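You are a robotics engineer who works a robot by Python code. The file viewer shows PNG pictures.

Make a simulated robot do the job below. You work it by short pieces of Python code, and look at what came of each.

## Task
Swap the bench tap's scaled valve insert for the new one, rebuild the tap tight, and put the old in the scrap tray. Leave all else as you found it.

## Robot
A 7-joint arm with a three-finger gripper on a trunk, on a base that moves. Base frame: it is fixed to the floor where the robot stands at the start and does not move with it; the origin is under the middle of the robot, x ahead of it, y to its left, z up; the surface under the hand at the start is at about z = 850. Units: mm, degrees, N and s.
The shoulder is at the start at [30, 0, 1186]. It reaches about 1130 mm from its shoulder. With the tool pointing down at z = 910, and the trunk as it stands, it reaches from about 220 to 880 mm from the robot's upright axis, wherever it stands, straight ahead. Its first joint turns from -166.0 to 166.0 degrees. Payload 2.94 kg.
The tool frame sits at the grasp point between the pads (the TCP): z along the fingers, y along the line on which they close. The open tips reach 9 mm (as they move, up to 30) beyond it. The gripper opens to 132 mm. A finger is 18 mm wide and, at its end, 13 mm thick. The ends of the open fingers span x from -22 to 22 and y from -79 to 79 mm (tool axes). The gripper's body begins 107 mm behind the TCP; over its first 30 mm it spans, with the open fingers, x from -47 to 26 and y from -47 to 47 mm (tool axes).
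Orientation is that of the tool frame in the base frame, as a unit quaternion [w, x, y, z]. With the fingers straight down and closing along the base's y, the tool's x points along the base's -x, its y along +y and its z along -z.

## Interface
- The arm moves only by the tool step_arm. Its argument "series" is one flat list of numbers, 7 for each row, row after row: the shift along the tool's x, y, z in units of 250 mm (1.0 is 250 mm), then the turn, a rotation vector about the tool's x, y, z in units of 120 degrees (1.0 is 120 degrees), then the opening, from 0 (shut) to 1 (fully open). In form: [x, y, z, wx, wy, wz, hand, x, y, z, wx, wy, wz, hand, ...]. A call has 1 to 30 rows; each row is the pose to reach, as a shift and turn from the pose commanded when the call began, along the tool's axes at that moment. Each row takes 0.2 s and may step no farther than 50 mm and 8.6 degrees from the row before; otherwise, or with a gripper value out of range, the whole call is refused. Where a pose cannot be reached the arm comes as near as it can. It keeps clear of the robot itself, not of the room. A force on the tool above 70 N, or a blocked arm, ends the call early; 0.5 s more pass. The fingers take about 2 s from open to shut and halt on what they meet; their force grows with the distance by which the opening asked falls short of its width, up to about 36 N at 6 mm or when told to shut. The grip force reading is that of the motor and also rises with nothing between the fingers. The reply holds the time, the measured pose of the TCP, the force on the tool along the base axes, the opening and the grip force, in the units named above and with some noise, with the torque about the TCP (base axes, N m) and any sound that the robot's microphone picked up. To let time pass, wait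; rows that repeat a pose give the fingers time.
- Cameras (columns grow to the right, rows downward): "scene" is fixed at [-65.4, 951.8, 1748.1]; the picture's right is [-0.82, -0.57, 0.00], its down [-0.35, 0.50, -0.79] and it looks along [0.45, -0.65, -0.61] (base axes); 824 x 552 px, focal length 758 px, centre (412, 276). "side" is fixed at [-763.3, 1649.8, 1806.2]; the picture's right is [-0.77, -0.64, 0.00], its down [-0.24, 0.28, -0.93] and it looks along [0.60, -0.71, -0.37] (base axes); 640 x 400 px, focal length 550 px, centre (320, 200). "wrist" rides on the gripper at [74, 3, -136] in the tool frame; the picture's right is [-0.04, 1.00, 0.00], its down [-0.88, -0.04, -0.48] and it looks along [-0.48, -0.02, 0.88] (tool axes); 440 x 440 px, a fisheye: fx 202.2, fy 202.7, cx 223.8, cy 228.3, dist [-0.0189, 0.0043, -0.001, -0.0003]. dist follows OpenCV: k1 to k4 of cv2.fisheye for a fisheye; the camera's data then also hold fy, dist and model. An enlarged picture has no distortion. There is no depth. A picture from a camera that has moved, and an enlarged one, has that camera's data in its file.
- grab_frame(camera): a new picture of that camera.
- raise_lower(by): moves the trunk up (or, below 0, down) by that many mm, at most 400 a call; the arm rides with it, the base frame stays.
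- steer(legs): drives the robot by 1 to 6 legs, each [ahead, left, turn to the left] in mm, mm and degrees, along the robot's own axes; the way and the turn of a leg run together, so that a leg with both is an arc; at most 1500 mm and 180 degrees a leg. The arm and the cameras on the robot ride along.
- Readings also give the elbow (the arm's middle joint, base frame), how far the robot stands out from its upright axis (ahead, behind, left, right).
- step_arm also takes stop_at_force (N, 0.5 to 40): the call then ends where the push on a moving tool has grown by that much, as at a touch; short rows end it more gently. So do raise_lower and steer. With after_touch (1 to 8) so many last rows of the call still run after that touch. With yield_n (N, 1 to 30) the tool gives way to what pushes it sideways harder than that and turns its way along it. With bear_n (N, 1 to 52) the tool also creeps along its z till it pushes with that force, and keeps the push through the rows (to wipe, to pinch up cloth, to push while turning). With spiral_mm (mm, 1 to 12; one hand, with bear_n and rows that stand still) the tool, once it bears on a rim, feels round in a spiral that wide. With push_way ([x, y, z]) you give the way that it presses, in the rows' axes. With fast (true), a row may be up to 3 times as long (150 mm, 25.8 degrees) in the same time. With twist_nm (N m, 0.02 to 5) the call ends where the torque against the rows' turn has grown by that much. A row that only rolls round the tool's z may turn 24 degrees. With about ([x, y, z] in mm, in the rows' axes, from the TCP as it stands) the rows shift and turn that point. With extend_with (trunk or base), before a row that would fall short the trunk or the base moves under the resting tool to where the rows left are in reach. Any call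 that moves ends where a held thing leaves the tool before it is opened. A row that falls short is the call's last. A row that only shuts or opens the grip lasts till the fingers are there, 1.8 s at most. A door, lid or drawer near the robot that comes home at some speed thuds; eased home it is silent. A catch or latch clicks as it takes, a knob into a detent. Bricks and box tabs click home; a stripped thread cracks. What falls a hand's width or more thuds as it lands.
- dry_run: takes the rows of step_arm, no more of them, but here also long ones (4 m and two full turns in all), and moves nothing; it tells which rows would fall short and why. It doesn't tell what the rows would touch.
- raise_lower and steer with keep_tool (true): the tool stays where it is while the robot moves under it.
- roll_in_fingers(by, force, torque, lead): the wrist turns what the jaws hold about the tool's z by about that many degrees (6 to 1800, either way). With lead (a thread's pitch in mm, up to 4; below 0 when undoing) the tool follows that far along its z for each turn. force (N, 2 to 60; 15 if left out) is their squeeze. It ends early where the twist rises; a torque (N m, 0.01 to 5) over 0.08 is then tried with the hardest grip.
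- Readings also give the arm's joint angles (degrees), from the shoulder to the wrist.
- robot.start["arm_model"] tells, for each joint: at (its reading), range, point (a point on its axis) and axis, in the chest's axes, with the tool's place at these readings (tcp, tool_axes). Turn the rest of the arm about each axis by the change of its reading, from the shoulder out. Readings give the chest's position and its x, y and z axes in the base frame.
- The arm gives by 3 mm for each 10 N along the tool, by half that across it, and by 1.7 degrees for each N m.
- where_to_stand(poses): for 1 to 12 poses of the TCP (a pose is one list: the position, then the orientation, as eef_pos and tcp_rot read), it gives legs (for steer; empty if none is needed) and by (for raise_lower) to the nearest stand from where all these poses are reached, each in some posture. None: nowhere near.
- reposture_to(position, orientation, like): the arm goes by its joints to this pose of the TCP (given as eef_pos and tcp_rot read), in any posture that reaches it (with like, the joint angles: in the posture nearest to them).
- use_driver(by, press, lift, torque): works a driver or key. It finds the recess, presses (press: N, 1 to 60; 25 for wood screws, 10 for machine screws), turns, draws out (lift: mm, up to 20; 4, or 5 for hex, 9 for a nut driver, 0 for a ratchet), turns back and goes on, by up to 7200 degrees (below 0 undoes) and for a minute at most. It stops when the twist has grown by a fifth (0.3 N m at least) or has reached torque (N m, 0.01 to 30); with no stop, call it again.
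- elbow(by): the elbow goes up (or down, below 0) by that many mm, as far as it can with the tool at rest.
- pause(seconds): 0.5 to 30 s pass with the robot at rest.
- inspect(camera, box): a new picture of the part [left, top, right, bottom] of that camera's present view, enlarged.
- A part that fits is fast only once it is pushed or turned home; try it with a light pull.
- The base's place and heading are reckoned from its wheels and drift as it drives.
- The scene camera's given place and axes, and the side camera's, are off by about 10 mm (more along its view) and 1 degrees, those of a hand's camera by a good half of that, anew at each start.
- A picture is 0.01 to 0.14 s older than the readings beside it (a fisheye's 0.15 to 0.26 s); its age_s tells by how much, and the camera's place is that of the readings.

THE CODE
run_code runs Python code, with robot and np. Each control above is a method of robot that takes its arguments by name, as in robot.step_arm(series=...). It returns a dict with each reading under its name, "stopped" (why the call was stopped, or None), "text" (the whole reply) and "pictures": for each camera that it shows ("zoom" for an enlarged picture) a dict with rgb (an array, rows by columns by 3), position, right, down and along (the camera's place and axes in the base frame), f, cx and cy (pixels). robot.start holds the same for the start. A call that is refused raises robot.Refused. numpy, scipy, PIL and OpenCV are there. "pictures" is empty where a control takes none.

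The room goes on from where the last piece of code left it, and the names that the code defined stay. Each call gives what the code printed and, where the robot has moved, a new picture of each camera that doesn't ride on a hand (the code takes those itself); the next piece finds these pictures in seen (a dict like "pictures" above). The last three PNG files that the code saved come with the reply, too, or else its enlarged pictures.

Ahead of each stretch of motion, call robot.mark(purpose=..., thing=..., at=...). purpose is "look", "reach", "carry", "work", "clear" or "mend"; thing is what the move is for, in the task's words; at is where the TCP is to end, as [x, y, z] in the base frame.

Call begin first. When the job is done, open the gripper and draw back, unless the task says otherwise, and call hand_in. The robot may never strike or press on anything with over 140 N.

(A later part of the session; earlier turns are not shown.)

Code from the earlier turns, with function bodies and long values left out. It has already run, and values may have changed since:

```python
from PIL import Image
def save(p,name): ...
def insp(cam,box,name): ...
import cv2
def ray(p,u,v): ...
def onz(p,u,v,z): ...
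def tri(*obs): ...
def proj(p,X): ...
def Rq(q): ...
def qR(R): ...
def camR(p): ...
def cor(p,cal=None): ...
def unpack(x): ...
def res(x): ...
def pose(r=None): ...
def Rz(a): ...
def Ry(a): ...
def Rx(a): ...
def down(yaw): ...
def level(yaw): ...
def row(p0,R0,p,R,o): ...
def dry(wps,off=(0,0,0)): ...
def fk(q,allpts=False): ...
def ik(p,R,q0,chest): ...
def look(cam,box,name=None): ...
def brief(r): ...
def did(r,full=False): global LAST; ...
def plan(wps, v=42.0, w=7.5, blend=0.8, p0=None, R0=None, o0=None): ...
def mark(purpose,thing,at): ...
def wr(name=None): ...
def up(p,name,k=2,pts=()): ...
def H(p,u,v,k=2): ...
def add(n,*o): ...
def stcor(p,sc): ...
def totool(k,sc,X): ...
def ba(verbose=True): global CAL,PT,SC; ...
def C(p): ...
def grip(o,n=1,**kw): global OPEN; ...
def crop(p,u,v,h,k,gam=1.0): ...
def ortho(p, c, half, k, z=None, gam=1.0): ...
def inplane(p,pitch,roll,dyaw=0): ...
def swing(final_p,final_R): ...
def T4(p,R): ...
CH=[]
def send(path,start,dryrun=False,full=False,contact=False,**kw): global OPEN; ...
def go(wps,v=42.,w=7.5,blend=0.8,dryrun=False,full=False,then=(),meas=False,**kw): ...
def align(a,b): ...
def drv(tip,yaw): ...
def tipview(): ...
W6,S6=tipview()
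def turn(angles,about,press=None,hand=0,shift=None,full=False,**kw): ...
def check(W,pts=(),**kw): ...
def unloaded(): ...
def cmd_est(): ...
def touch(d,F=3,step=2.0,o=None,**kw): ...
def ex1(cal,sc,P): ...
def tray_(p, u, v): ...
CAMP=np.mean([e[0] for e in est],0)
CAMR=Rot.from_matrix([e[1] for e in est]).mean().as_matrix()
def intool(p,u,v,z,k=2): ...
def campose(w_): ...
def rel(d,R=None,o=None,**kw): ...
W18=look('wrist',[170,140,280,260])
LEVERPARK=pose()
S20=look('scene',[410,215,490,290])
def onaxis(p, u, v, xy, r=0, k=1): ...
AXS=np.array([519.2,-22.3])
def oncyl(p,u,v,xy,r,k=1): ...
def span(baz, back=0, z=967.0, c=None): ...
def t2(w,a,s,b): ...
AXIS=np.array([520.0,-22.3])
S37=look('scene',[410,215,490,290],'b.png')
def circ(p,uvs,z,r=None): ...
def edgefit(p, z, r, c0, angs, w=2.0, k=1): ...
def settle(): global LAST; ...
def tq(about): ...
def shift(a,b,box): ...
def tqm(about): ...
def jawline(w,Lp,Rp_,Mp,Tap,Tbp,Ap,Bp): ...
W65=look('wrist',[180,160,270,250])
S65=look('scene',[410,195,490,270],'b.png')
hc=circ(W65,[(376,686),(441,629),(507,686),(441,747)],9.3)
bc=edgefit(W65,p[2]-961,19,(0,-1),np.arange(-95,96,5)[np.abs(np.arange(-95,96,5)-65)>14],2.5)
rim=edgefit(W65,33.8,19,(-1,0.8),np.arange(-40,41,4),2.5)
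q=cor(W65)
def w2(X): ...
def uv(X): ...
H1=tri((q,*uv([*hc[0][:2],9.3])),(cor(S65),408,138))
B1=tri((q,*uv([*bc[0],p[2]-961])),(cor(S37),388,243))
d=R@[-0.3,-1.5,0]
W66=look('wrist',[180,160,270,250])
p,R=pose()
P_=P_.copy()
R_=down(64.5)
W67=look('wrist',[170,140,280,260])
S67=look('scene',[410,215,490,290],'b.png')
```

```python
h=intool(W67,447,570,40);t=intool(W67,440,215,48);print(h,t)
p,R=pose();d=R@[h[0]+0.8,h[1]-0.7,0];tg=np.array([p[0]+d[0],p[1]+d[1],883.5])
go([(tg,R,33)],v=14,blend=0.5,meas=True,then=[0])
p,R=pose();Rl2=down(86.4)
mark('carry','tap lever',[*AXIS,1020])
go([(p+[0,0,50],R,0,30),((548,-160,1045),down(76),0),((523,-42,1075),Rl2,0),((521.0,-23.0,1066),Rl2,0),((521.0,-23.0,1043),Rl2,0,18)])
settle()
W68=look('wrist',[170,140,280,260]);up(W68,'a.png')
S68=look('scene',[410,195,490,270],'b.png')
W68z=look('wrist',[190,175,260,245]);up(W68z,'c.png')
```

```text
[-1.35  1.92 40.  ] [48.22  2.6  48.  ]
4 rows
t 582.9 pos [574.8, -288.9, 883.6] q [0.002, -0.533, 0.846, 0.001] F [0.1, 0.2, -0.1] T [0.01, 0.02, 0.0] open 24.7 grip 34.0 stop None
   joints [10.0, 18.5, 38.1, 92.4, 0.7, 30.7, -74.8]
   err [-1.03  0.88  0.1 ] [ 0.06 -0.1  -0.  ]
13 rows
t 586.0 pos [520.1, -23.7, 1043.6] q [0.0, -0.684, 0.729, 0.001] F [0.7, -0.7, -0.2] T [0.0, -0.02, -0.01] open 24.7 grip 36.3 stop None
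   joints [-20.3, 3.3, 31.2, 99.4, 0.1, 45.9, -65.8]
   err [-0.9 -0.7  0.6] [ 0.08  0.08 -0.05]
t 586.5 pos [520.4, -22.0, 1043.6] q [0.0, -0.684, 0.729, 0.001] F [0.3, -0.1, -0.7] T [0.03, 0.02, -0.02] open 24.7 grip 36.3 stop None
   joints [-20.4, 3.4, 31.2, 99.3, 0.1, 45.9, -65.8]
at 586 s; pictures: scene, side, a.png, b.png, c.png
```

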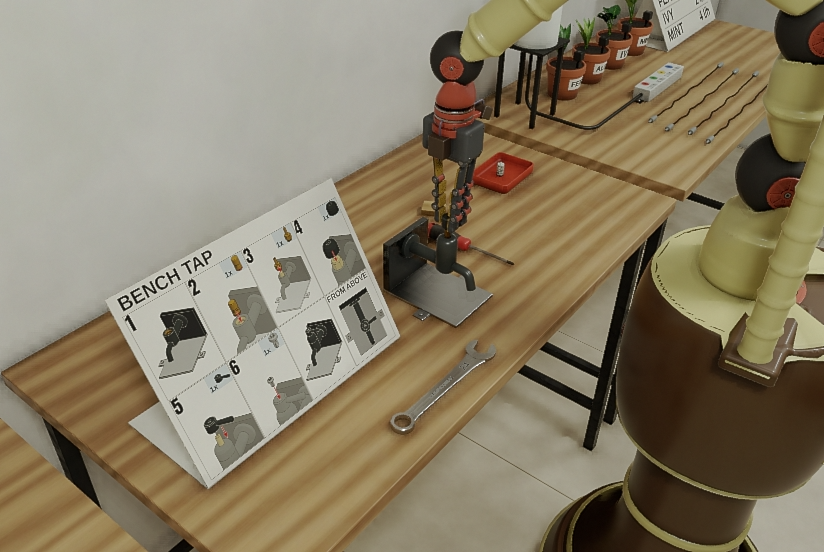

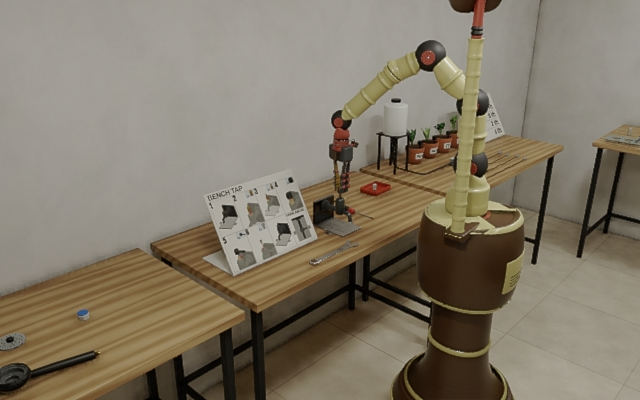

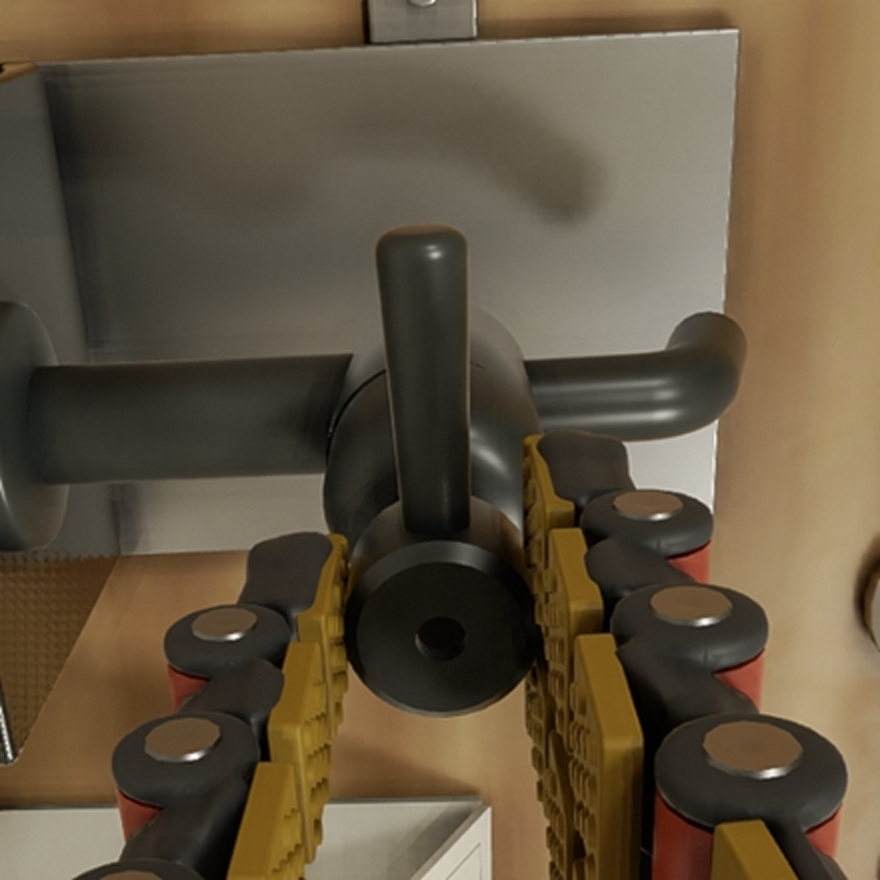

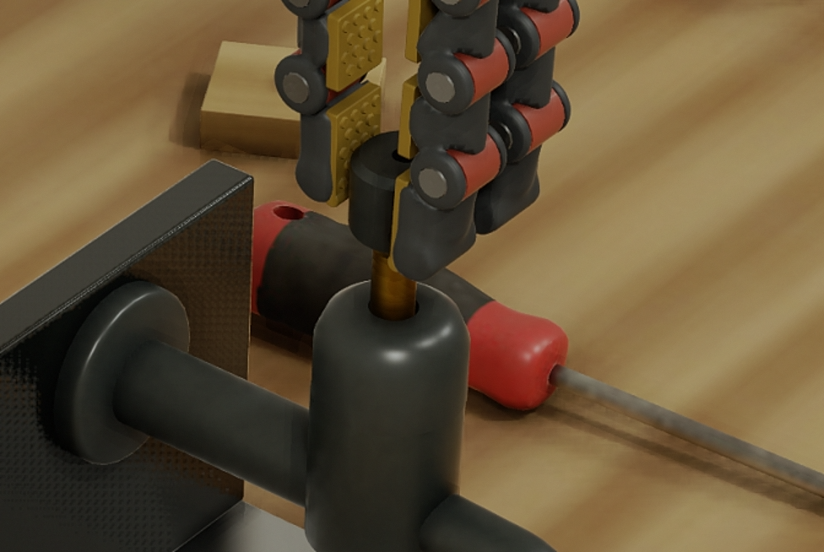

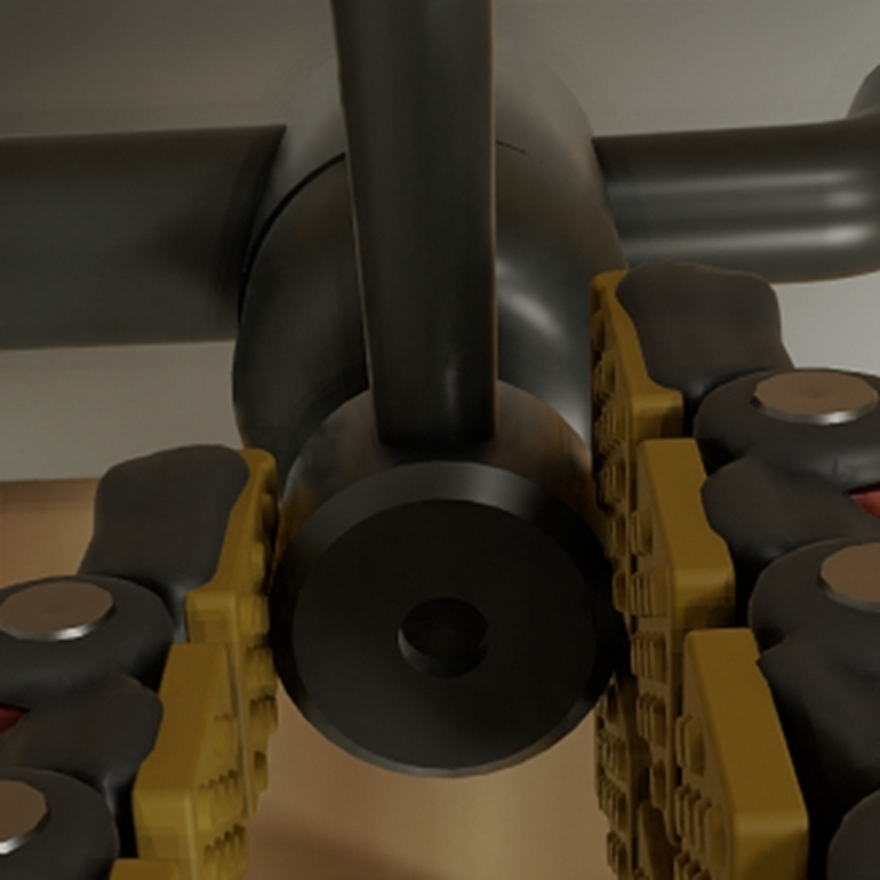

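```python
p,R=pose()
hub=circ(W68z,[(399,637),(443,597),(488,637),(443,677)],15.2);print('hub hole',hub)
print('hub rim',circ(W68z,[(271,620),(330,502),(443,461),(560,503),(443,777),(330,738),(560,738)],17.2))
print('body',circ(W68z,[(239,310),(252,255),(290,193),(344,153),(500,142),(528,152)],p[2]-961,19))
print('cover silhouette',[intool(W68,*q_,p[2]-976) for q_ in [(324,490)]])
print('scene hub edge',onaxis(S68,350,200,AXS),onaxis(S68,349,228,AXS),onaxis(S68,405,157,AXS))
print('ref hub edge',onaxis(S6,316,420,AXS),onaxis(S6,478,420,AXS))
print('arm',intool(W68,421,240,23),intool(W18,435,242,24),intool(W18,441,641,16))
q=cor(W68);print('plate corner',onz(q,738/2,31/2,852.9),PT['pc2'])
print(campose(W68)[0],p)
```

```text
hub hole (array([-0.13,  1.05,  3.3 ]), array([-0.02,  0.02, -0.02,  0.02]))
hub rim (array([-0.12,  1.18, 13.05]), array([-0.08, -0.02,  0.16, -0.11,  0.06,  0.01, -0.02]))
body (array([0.02, 0.18]), array([ 0.17, -0.06, -0.04, -0.06, -0.03,  0.14]))
cover silhouette [array([  1.45, -18.3 ,  67.6 ])]
scene hub edge (array([ 529.24,  -16.2 , 1015.32]), 11.747671087342685) (array([ 529.15,  -16.25, 1007.36]), 11.643870732601439) (array([ 518.53,  -22.7 , 1028.15]), -0.7780809396968081)
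ref hub edge (array([530.32, -15.52, 992.34]), 13.018303132378628) (array([507.96, -28.8 , 994.04]), -12.988743344711121)
arm [49.8   0.39 23.  ] [49.31  2.05 24.  ] [-0.83  1.05 16.  ]
plate corner [443.75 -78.71 852.9 ] [445.6  -78.29 852.9 ]
[ 517.79  -23.31 1041.86] [ 520.4  -22.  1043.6]
at 586 s; pictures: none, as the robot has not moved
```

```python
import inspect as _i
print(pose())
s=look('scene',[410,215,490,290],'s.png')
w=wr(); up(w,'w.png')
```

```text
(array([ 520.4,  -22. , 1043.6]), array([[-0.06, -1.  , -0.  ],
       [-1.  ,  0.06,  0.  ],
       [-0.  ,  0.  , -1.  ]]))
at 586 s; pictures: s.png, w.png
```

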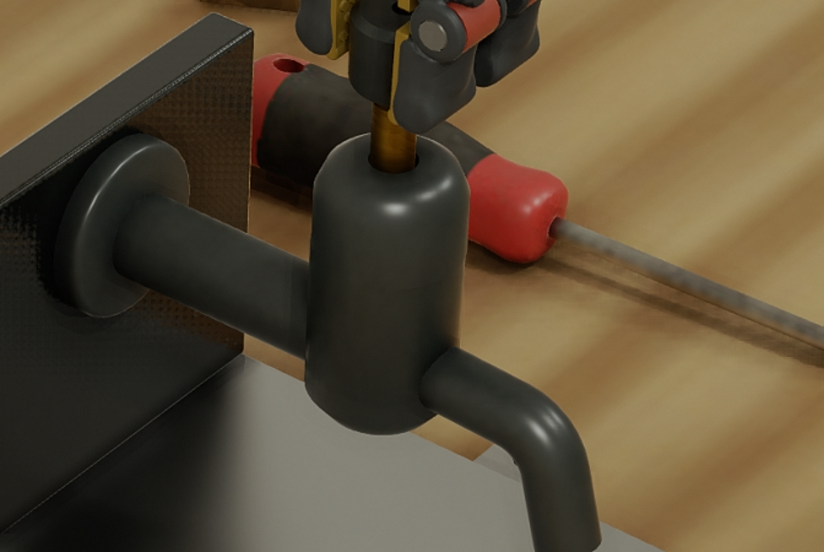

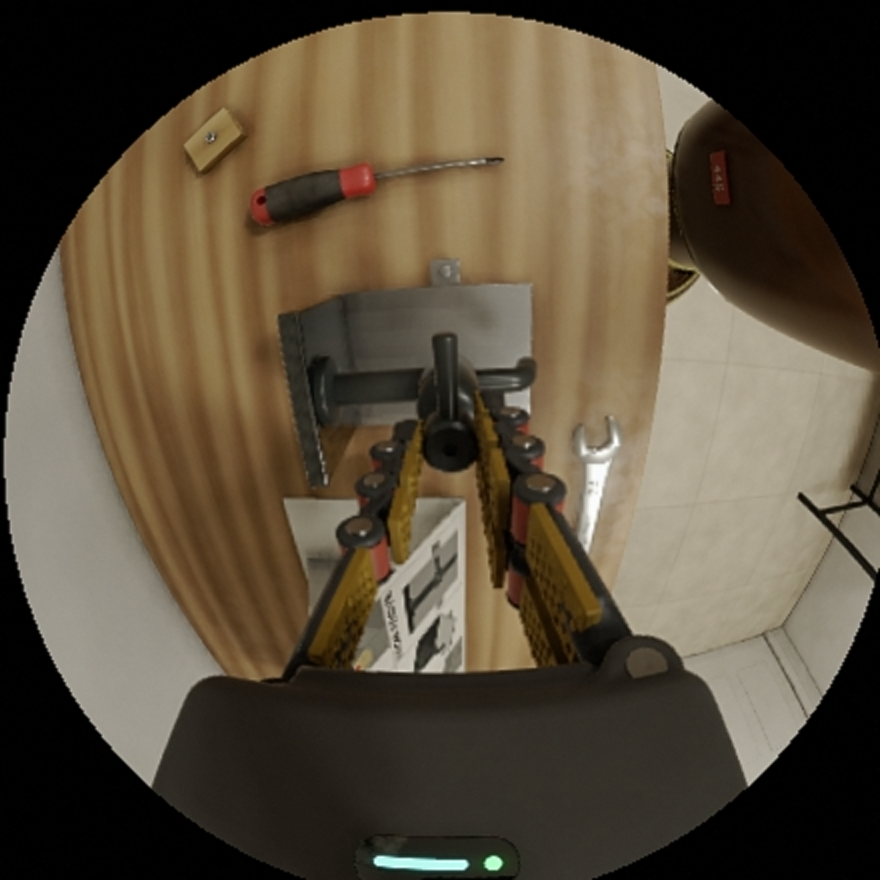

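```python
mark('carry','lever',(521.4,-22.2,1020))
p,R=pose()
q=p+np.array([1.05,-0.15,0])
W=[((q[0],q[1],1041.0),down(85.6),0,1.5),((q[0],q[1],1018.5),down(85.6),0,3)]
r=go(W,meas=True,stop_at_force=6,blend=0.2,full=True)
CH.clear()
s=look('scene',[410,215,490,290],'s.png')
w=wr(); up(w,'w.png')
```

```text
10 rows
time_s: 588.1
eef_pos: [524.4, -22.8, 1037.2]
tcp_rot: [-0.002, -0.682, 0.732, 0.001]
force: [-0.1, 0.5, -0.5]
torque: [0.03, 0.01, 0.03]
opening: 24.7
finger_force: 35.8
joint angles: [-20.3, 4.1, 31.5, 99.0, 0.1, 45.4, -65.3]
elbow: [215.3, -139.9, 1568.5]
joints allow a turn about the tool's z of: [230.0, -100.0]
trunk travel left (down, up): [-251.0, 289.0]
robot x, y, heading: [17.8, -200.2, 0.4]
stands out: [570.0, 277.0, 272.0, 270.0]
chest position: [21.8, -200.2, 1186.1]
chest axes: [[1.0, 0.005, -0.0039], [-0.005, 1.0, -0.0022], [0.0039, 0.0022, 1.0]]
stopped in row 6: the force on the tool changed by as much as was asked; the commanded pose now lies on the row's line, as far along as the tool got
at 588 s; pictures: scene, side, s.png, w.png
```

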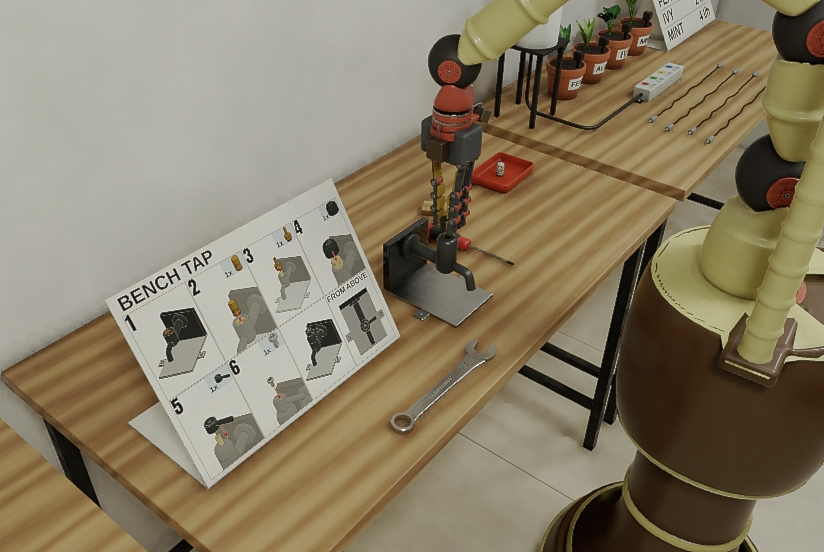

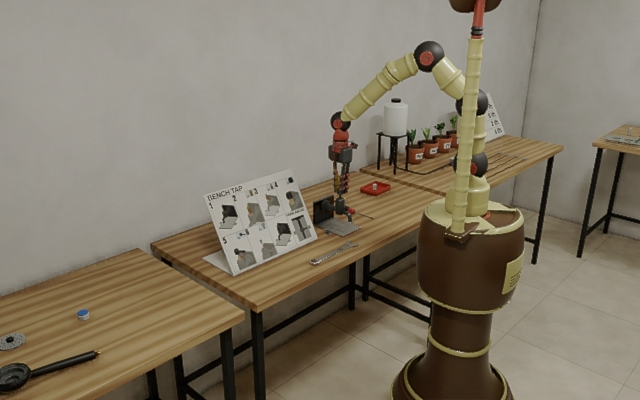

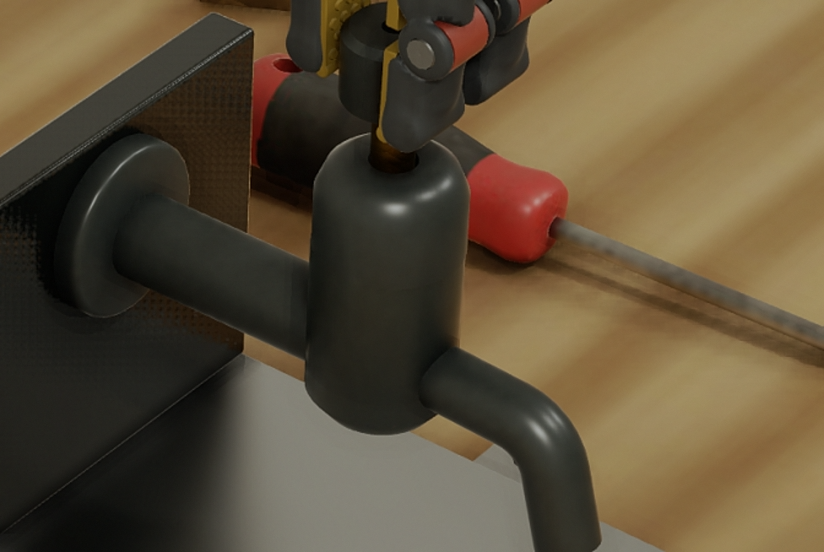

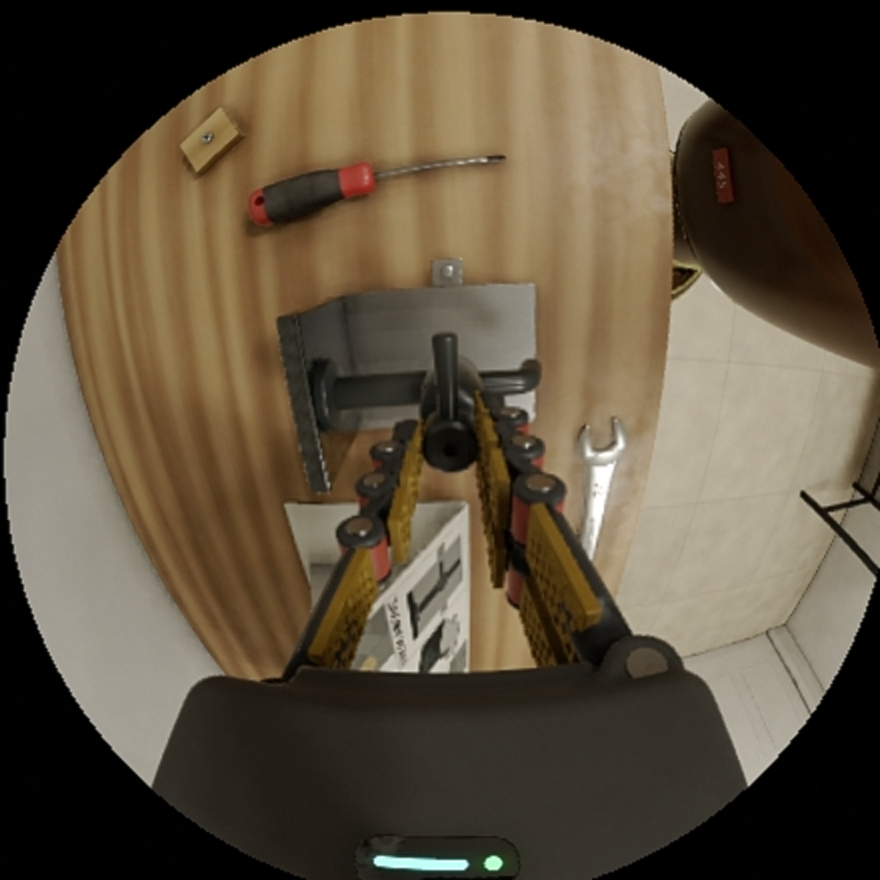

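```python
r=settle()
a=look('wrist',[195,160,255,245]); 
A=cv2.resize(a['rgb'],None,fx=2,fy=2,interpolation=cv2.INTER_CUBIC);print(A.shape)
g=lambda im,gm=0.55:(255*(im/255.)**gm).astype(np.uint8)
Image.fromarray(g(A)).save('a.png')
s=look('scene',[430,205,465,245]);Image.fromarray(g(s['rgb'])).save('s.png');print(s['rgb'].shape)
print(pose())
```

```text
t 588.6 pos [524.3, -22.8, 1037.3] q [-0.002, -0.682, 0.732, 0.001] F [-0.3, -0.1, -0.5] T [-0.02, 0.02, 0.02] open 24.7 grip 35.7 stop None
   joints [-20.3, 4.1, 31.5, 99.0, 0.1, 45.4, -65.3]
(880, 880, 3)
(552, 824, 3)
(array([ 524.3,  -22.8, 1037.3]), array([[-0.07, -1.  , -0.  ],
       [-1.  ,  0.07, -0.  ],
       [ 0.  ,  0.  , -1.  ]]))
at 589 s; pictures: scene, side, a.png, s.png
```

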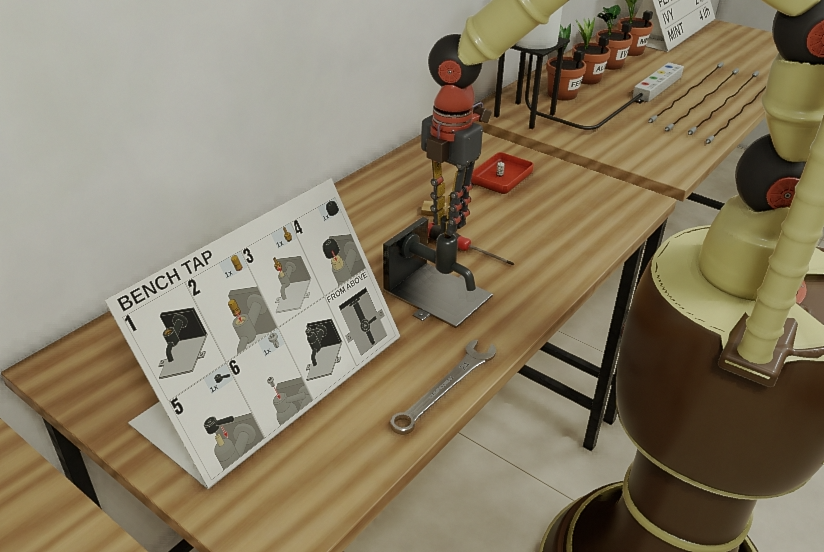

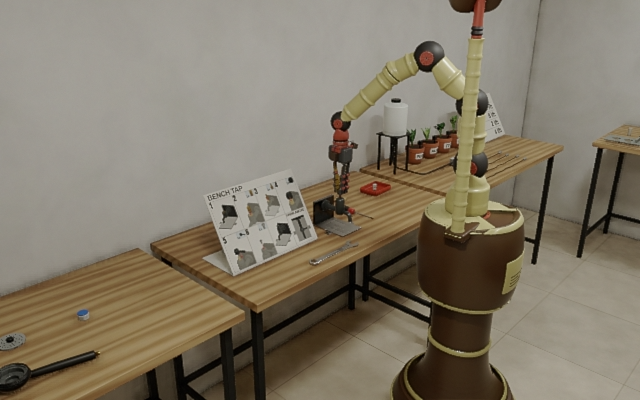

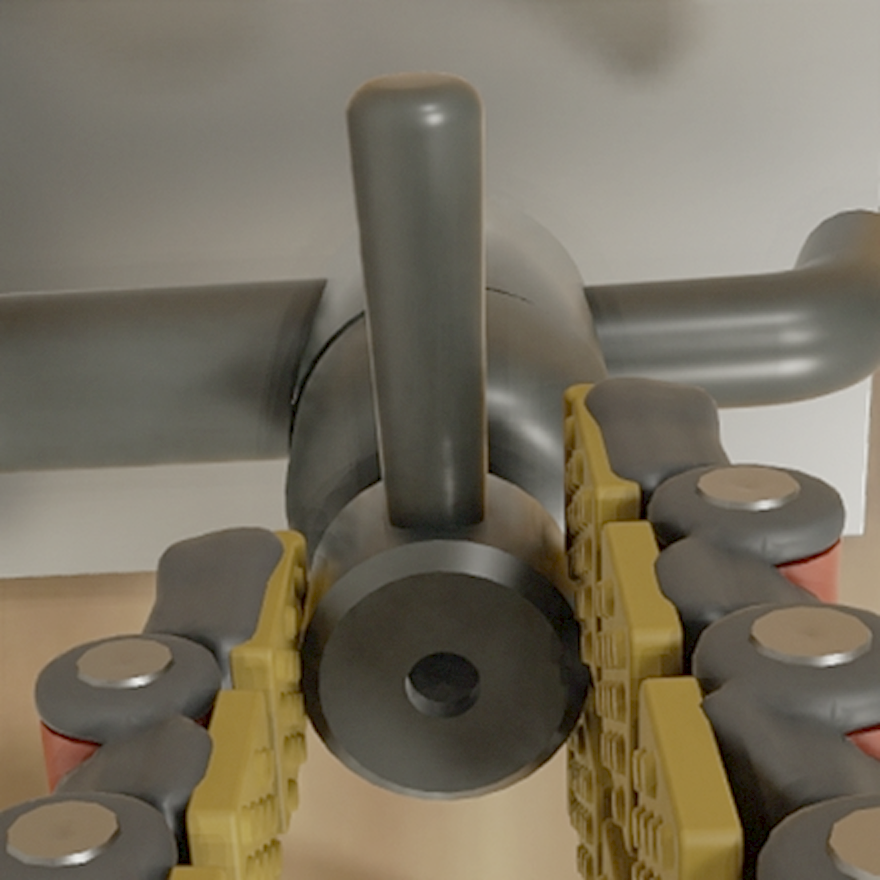

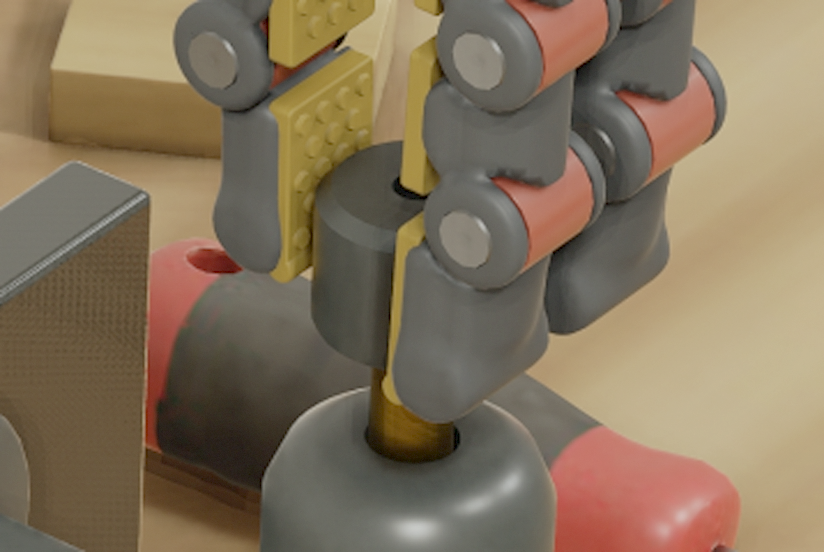

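```python
p,R=pose()
print('hole',intool(a,443,684,15.5))
print('top face',circ(a,[(320,680),(565,680),(443,572),(350,612),(535,612),(443,789),(350,750),(535,750)],15.5))
zt=p[2]-961
print('seam',circ(a,[(365,313),(340,333),(320,355),(303,382),(294,402),(487,288),(510,292),(530,299)],zt))
for r_ in (18.5,19,19.5,20): print(r_,circ(a,[(365,313),(340,333),(320,355),(303,382),(294,402),(487,288),(510,292),(530,299)],zt,r_))
for nm,(u,v) in dict(hubL=(312,270),hole=(411,186),spL=(371,410),spR=(453,430),covL=(262,520),covR=(556,520),chL=(364,438),chR=(461,438)).items():
    print(nm,onaxis(s,u,v,AXS))
```

```text
hole [-0.22  1.06 15.5 ]
top face (array([-0.19,  1.01, 10.91]), array([ 0.1 ,  0.1 ,  0.06, -0.08, -0.08,  0.02, -0.05, -0.05]))
seam (array([-1.74,  3.13, 20.46]), array([ 0.07, -0.03, -0.04, -0.03,  0.05, -0.04,  0.03, -0.01]))
18.5 (array([0.5 , 2.29]), array([-0.32, -0.29, -0.11,  0.18,  0.5 , -0.1 ,  0.16,  0.32]))
19 (array([-0.08,  2.51]), array([-0.21, -0.22, -0.1 ,  0.12,  0.37, -0.08,  0.12,  0.23]))
19.5 (array([-0.65,  2.72]), array([-0.11, -0.15, -0.08,  0.07,  0.25, -0.07,  0.09,  0.14]))
20 (array([-1.22,  2.93]), array([-0.01, -0.08, -0.06,  0.01,  0.14, -0.05,  0.06,  0.06]))
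hubL (array([ 531.03,  -15.07, 1010.2 ]), 13.865217446832425)
hole (array([ 520.78,  -21.36, 1023.54]), 1.8442780337431297)
spL (array([523.8 , -19.54, 989.22]), 5.364718424554753)
spR (array([514.6 , -25.  , 986.83]), -5.338728582696698)
covL (array([535.14, -12.47, 971.38]), 18.73182469761629)
covR (array([502.38, -31.9 , 973.94]), -19.368035124430005)
chL (array([524.4 , -19.17, 984.84]), 6.070422610390815)
chR (array([513.65, -25.55, 985.66]), -6.43113298383796)
at 589 s; pictures: none, as the robot has not moved
```

```python
mark('carry','lever',(522.6,-23,1020))
p,R=pose()
q=p+np.array([-1.6,-0.2,0])
W=[((q[0],q[1],p[2]+0.3),R,0,1.0),((q[0],q[1],1018.5),R,0,2.5)]
r=go(W,meas=True,stop_at_force=6,blend=0.05,full=True)
CH.clear()
s=look('scene',[430,205,465,245]);Image.fromarray(g(s['rgb'])).save('s.png')
```

```text
9 rows
time_s: 590.0
eef_pos: [521.5, -21.7, 1036.8]
tcp_rot: [-0.002, -0.682, 0.732, 0.001]
force: [-0.4, -0.3, 0.0]
torque: [0.04, 0.0, -0.02]
opening: 24.7
finger_force: 35.8
joint angles: [-20.3, 3.8, 31.5, 99.3, 0.1, 45.3, -65.3]
elbow: [216.2, -138.1, 1570.5]
joints allow a turn about the tool's z of: [230.0, -100.0]
trunk travel left (down, up): [-251.0, 289.0]
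robot x, y, heading: [17.8, -200.2, 0.4]
stands out: [568.0, 277.0, 272.0, 270.0]
chest position: [21.9, -200.1, 1186.1]
chest axes: [[1.0, 0.005, -0.004], [-0.005, 1.0, -0.0022], [0.004, 0.0022, 1.0]]
stopped in row 4: the force on the tool changed by as much as was asked; the commanded pose now lies on the row's line, as far along as the tool got
at 590 s; pictures: scene, side, s.png
```

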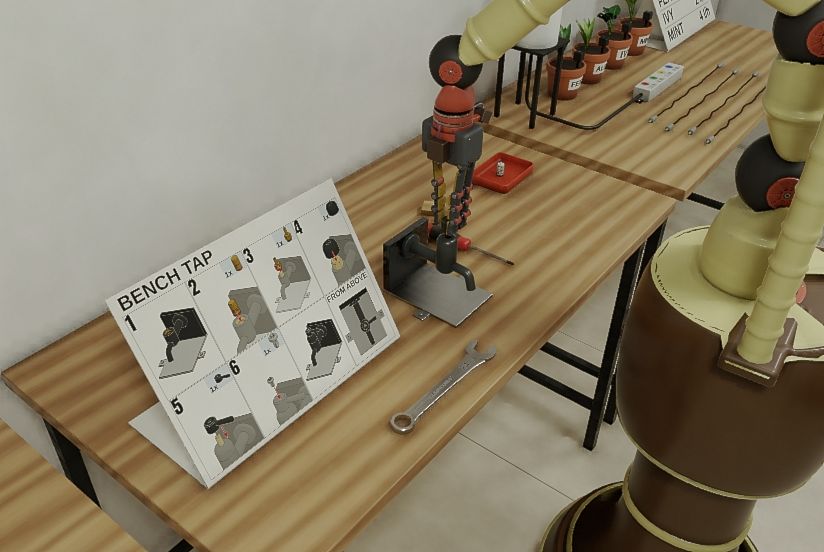

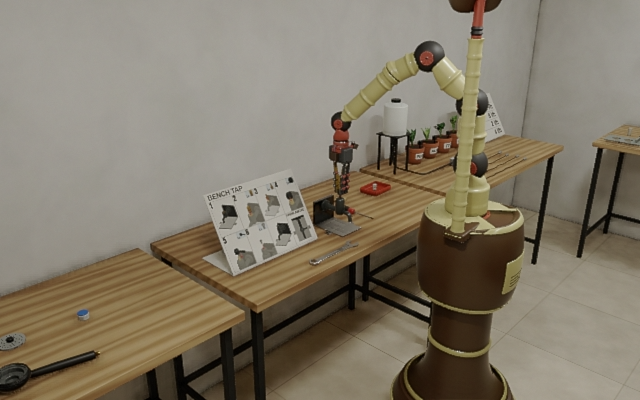

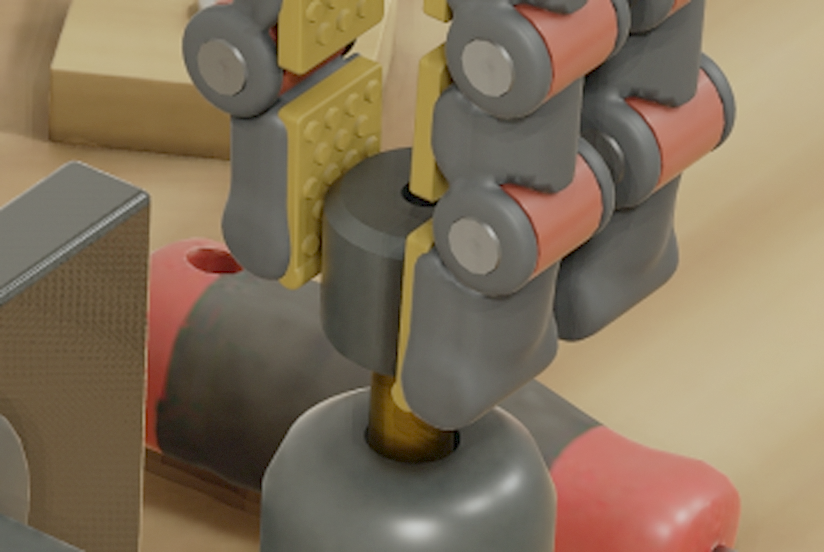

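```python
a=look('wrist',[195,160,255,245]); 
A=cv2.resize(a['rgb'],None,fx=2,fy=2,interpolation=cv2.INTER_CUBIC)
Image.fromarray(g(A)).save('a.png')
b=look('scene',[180,365,275,470],'b.png')
```

```text
at 590 s; pictures: a.png, b.png
```

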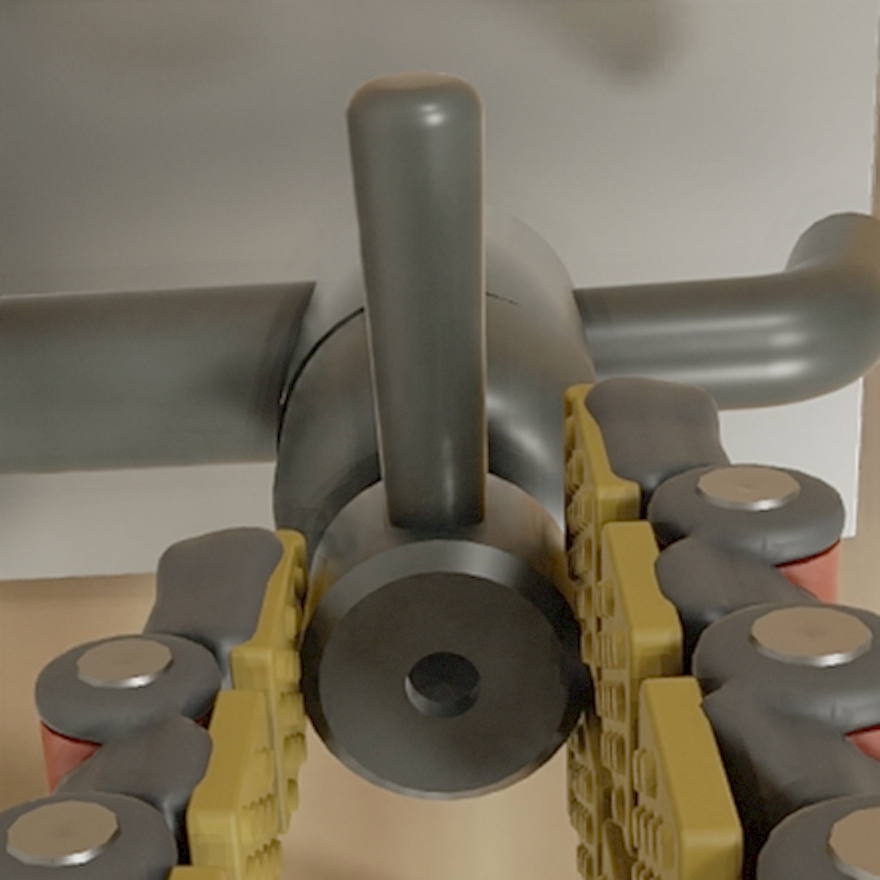

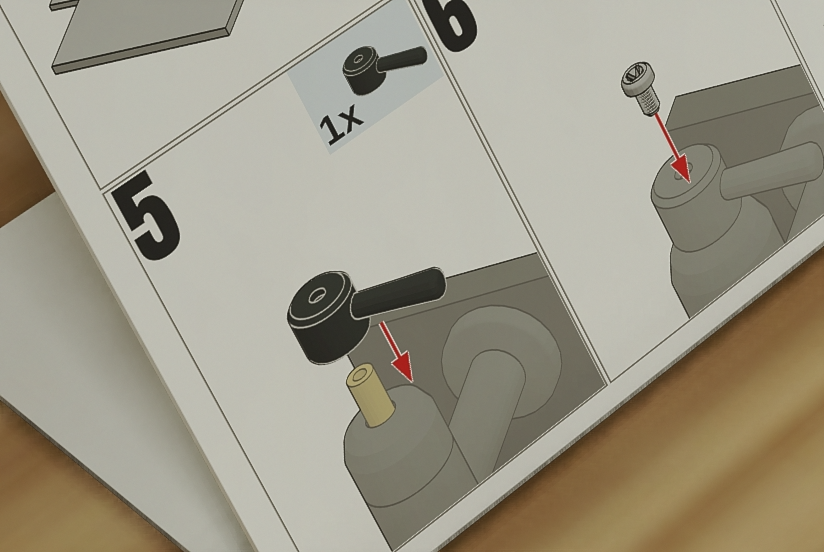

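```python
mark('work','lever',(521.5,-22.5,1020.5))
r=did(robot.step_arm(series=[0,0,0,0,0,0,0]*3,bear_n=8,spiral_mm=3),True);CH.clear()
s=look('scene',[430,205,465,245]);Image.fromarray(g(s['rgb'])).save('s.png')
a=look('wrist',[195,160,255,245]); 
A=cv2.resize(a['rgb'],None,fx=2,fy=2,interpolation=cv2.INTER_CUBIC)
Image.fromarray(g(A)).save('a.png')
```

```text
time_s: 597.5
eef_pos: [521.4, -21.7, 1020.7]
tcp_rot: [0.003, -0.677, 0.736, -0.005]
force: [5.0, -2.1, -1.0]
mean force: [-0.81, 1.33, 5.64]
torque: [-0.02, -0.07, 0.0]
opening: 24.7
finger_force: 35.7
joint angles: [-20.7, 4.4, 32.6, 99.7, -0.5, 42.6, -63.8]
elbow: [219.1, -135.5, 1563.6]
joints allow a turn about the tool's z of: [230.0, -100.0]
the tool went since the first touch: [-0.7, 1.0, 0.3]
trunk travel left (down, up): [-251.0, 289.0]
robot x, y, heading: [17.7, -200.1, 0.4]
stands out: [565.0, 277.0, 272.0, 270.0]
chest position: [22.3, -200.0, 1186.1]
chest axes: [[1.0, 0.0053, -0.0044], [-0.0053, 1.0, -0.002], [0.0044, 0.002, 1.0]]
stopped in row 3: it sank and bears again, or is held from two sides; the commanded pose is now the measured one
at 598 s; pictures: scene, side, s.png, a.png
```

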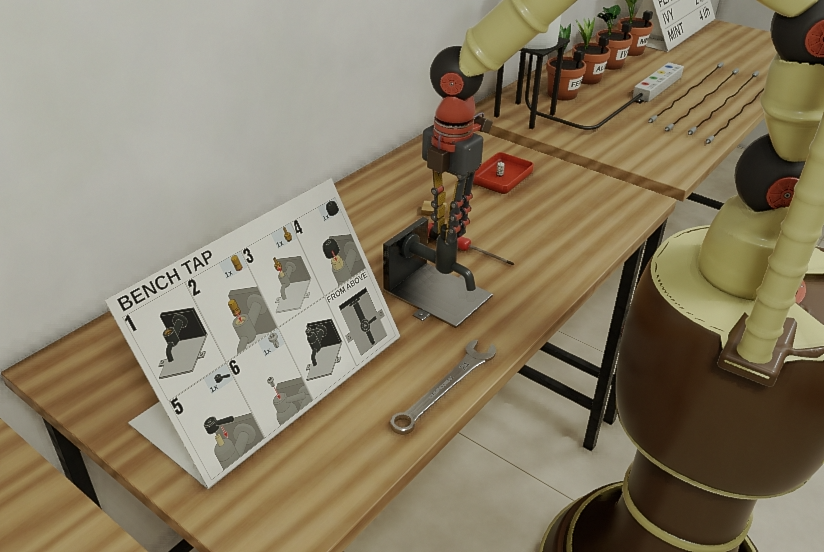

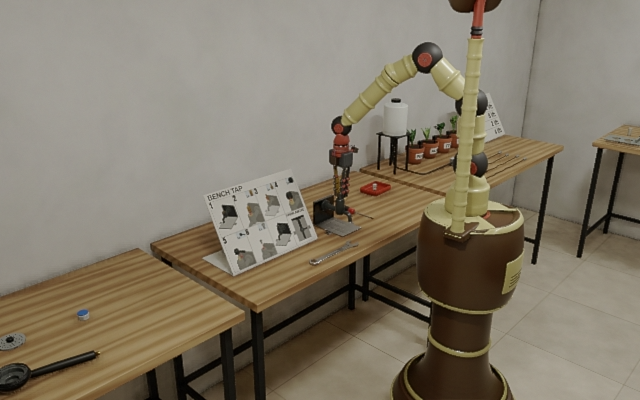

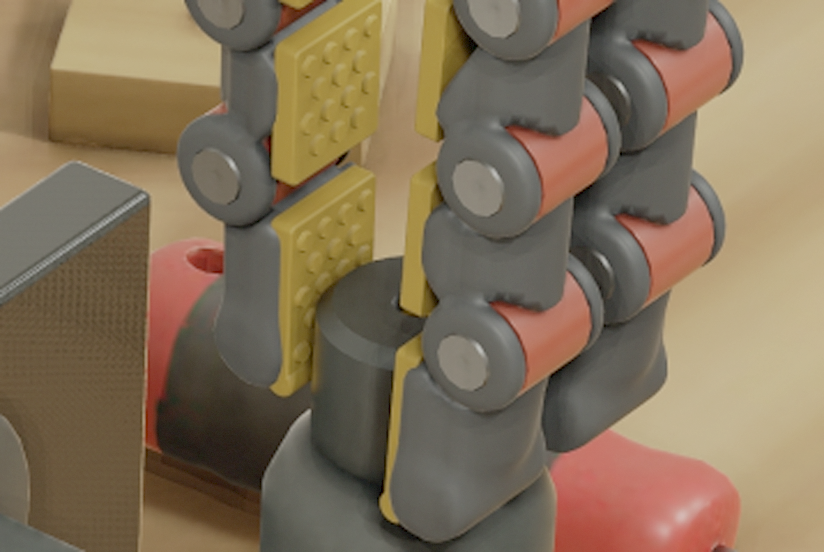

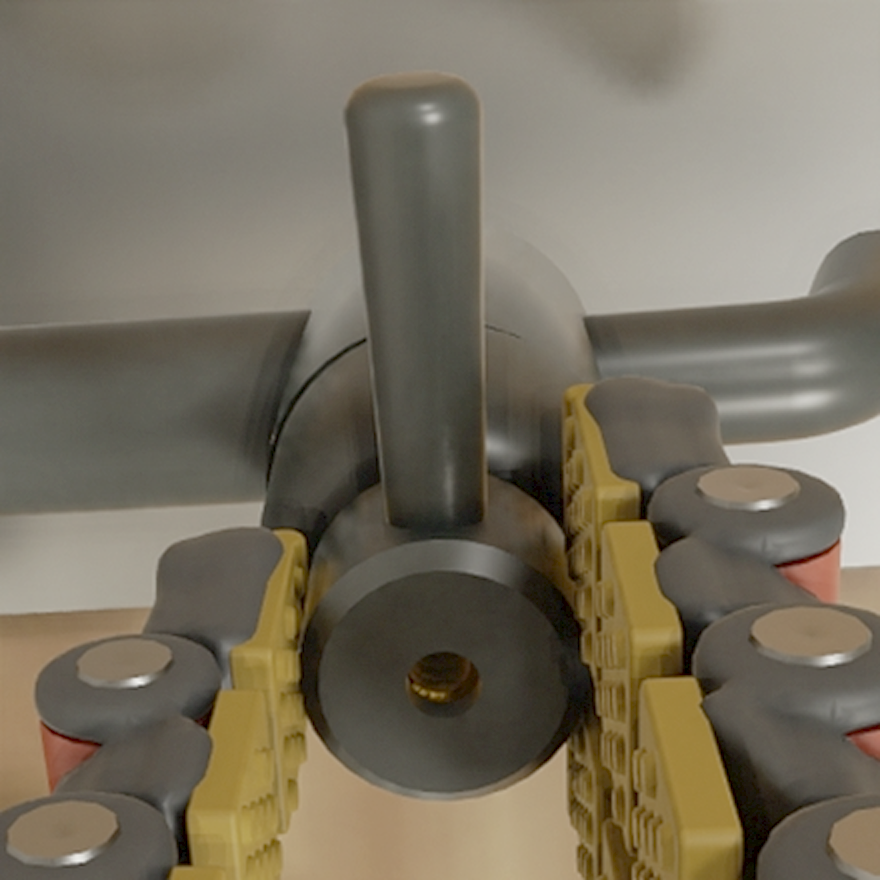

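```python
mark('clear','lever',(521.5,-22,1066))
p,R=pose();LEVSEAT=(p.copy(),R.copy())
grip(38)
mark('reach','screw',(703.7,-262,893))
W=[((p[0],p[1],1062),R,38,25),((560,-70,1075),down(90),30),((660,-205,1010),down(100),22),((703.0,-262,945),down(105),19),((703.0,-262,908),down(105),19,14)]
r=go(W,meas=True)
r=settle()
a=look('wrist',[190,165,260,245]); 
A=cv2.resize(a['rgb'],None,fx=2,fy=2,interpolation=cv2.INTER_CUBIC)
Image.fromarray(g(A,0.8)).save('a.png')
b=look('scene',[400,170,470,225],'b.png')
s=look('scene',[410,215,490,290],'s.png')
```

```text
t 598.9 pos [521.9, -23.2, 1019.6] q [0.002, -0.677, 0.736, -0.004] F [0.5, -0.2, -0.4] T [-0.02, -0.01, -0.02] open 37.6 grip 0.1 stop None
   joints [-20.6, 4.6, 32.6, 99.5, -0.5, 42.8, -63.9]
15 rows
t 602.5 pos [702.7, -261.9, 909.6] q [-0.003, 0.795, -0.607, -0.002] F [0.8, -0.3, -0.2] T [-0.03, -0.02, -0.01] open 18.8 grip 0.1 stop None
   joints [5.8, 31.8, 29.4, 74.8, 0.7, 43.8, -111.2]
   err [-0.3  0.1  1.6] [ 0.41 -0.03  0.27]
t 603.0 pos [702.7, -261.9, 909.8] q [-0.003, 0.795, -0.607, -0.002] F [-0.5, -0.6, 0.5] T [0.01, -0.02, -0.02] open 18.8 grip 0.1 stop None
   joints [5.8, 31.8, 29.4, 74.8, 0.7, 43.8, -111.2]
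at 603 s; pictures: scene, side, a.png, b.png, s.png
```

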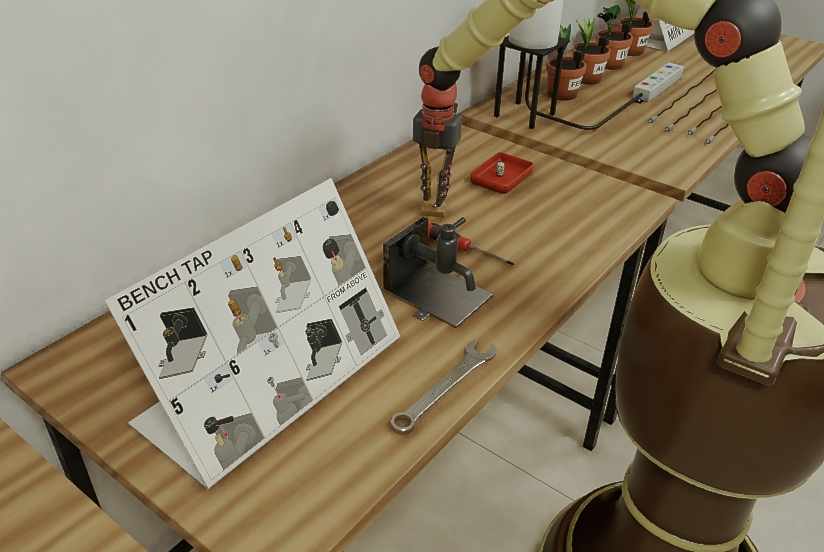

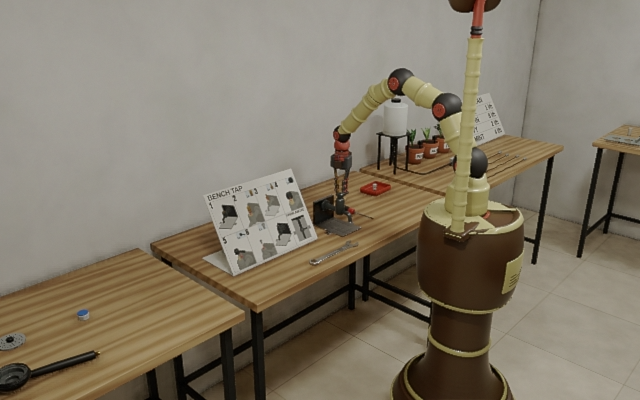

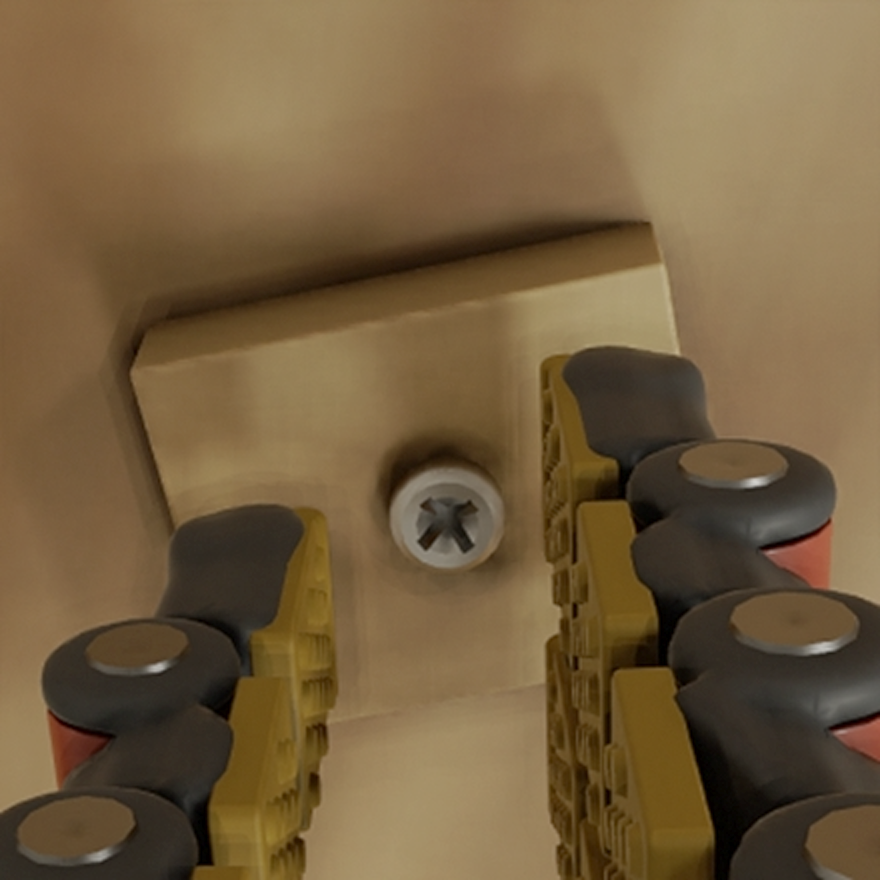

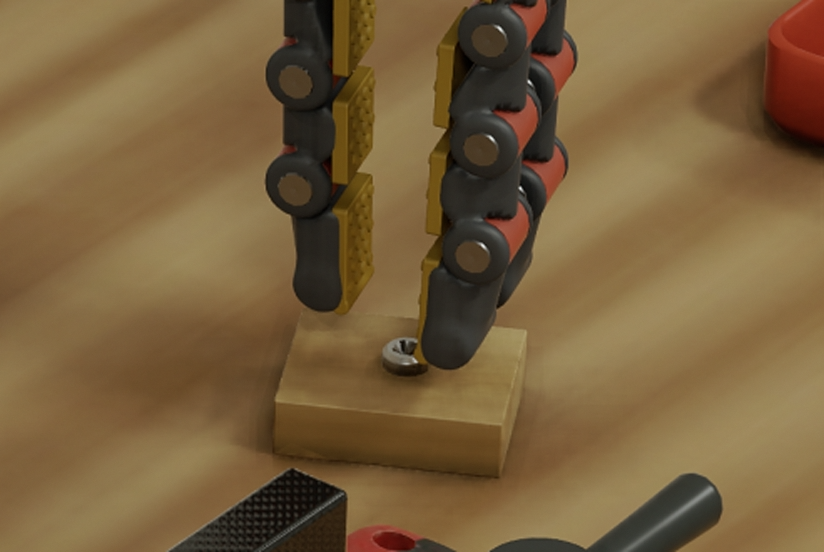

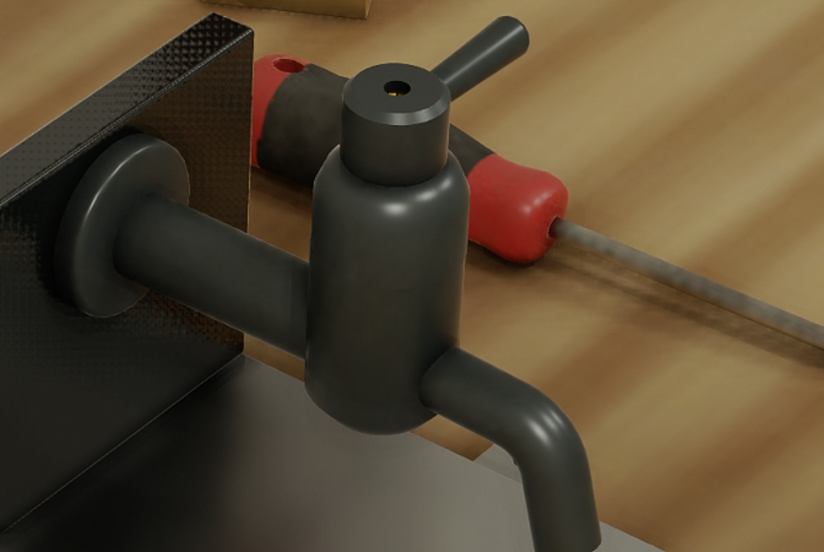

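```python
for z in (42,43.5,45):
    print(z,intool(a,446,523,z),circ(a,[(390,520),(504,518),(447,572),(407,558),(488,556)],z+1.8))
X=t2(a,(446,523),b,(403,349));print(X)
p,R=pose()
print(R.T@(X[0]-p) if isinstance(X,tuple) else R.T@(X-p))
print(S6.keys(), S6['f'],S6['cx'],S6['cy'])
s2=look('scene',[420,195,478,245]);print(s2['f'],s2['cx'],s2['cy'])
ov=np.concatenate([S6['rgb'],s2['rgb']],0);Image.fromarray(ov).save('cmp.png')
```

```text
42 [ 1.91  1.4  42.  ] (array([1.42, 1.46, 5.47]), array([-0.02,  0.01, -0.03,  0.05, -0.  ]))
43.5 [ 1.27  1.38 43.5 ] (array([0.78, 1.44, 5.52]), array([-0.02,  0.01, -0.03,  0.05, -0.  ]))
45 [ 0.63  1.36 45.  ] (array([0.14, 1.42, 5.56]), array([-0.02,  0.01, -0.03,  0.05, -0.  ]))
(array([ 700.46, -263.68,  867.83]), [0.6, 0.6])
[ 1.41  2.73 41.96]
dict_keys(['position', 'right', 'down', 'along', 'f', 'cx', 'cy', 'age_s', 'rgb', 'cam', 'tool']) 8371.7 3.5 894.2
8371.7 3.5 894.2
at 603 s; pictures: cmp.png
```

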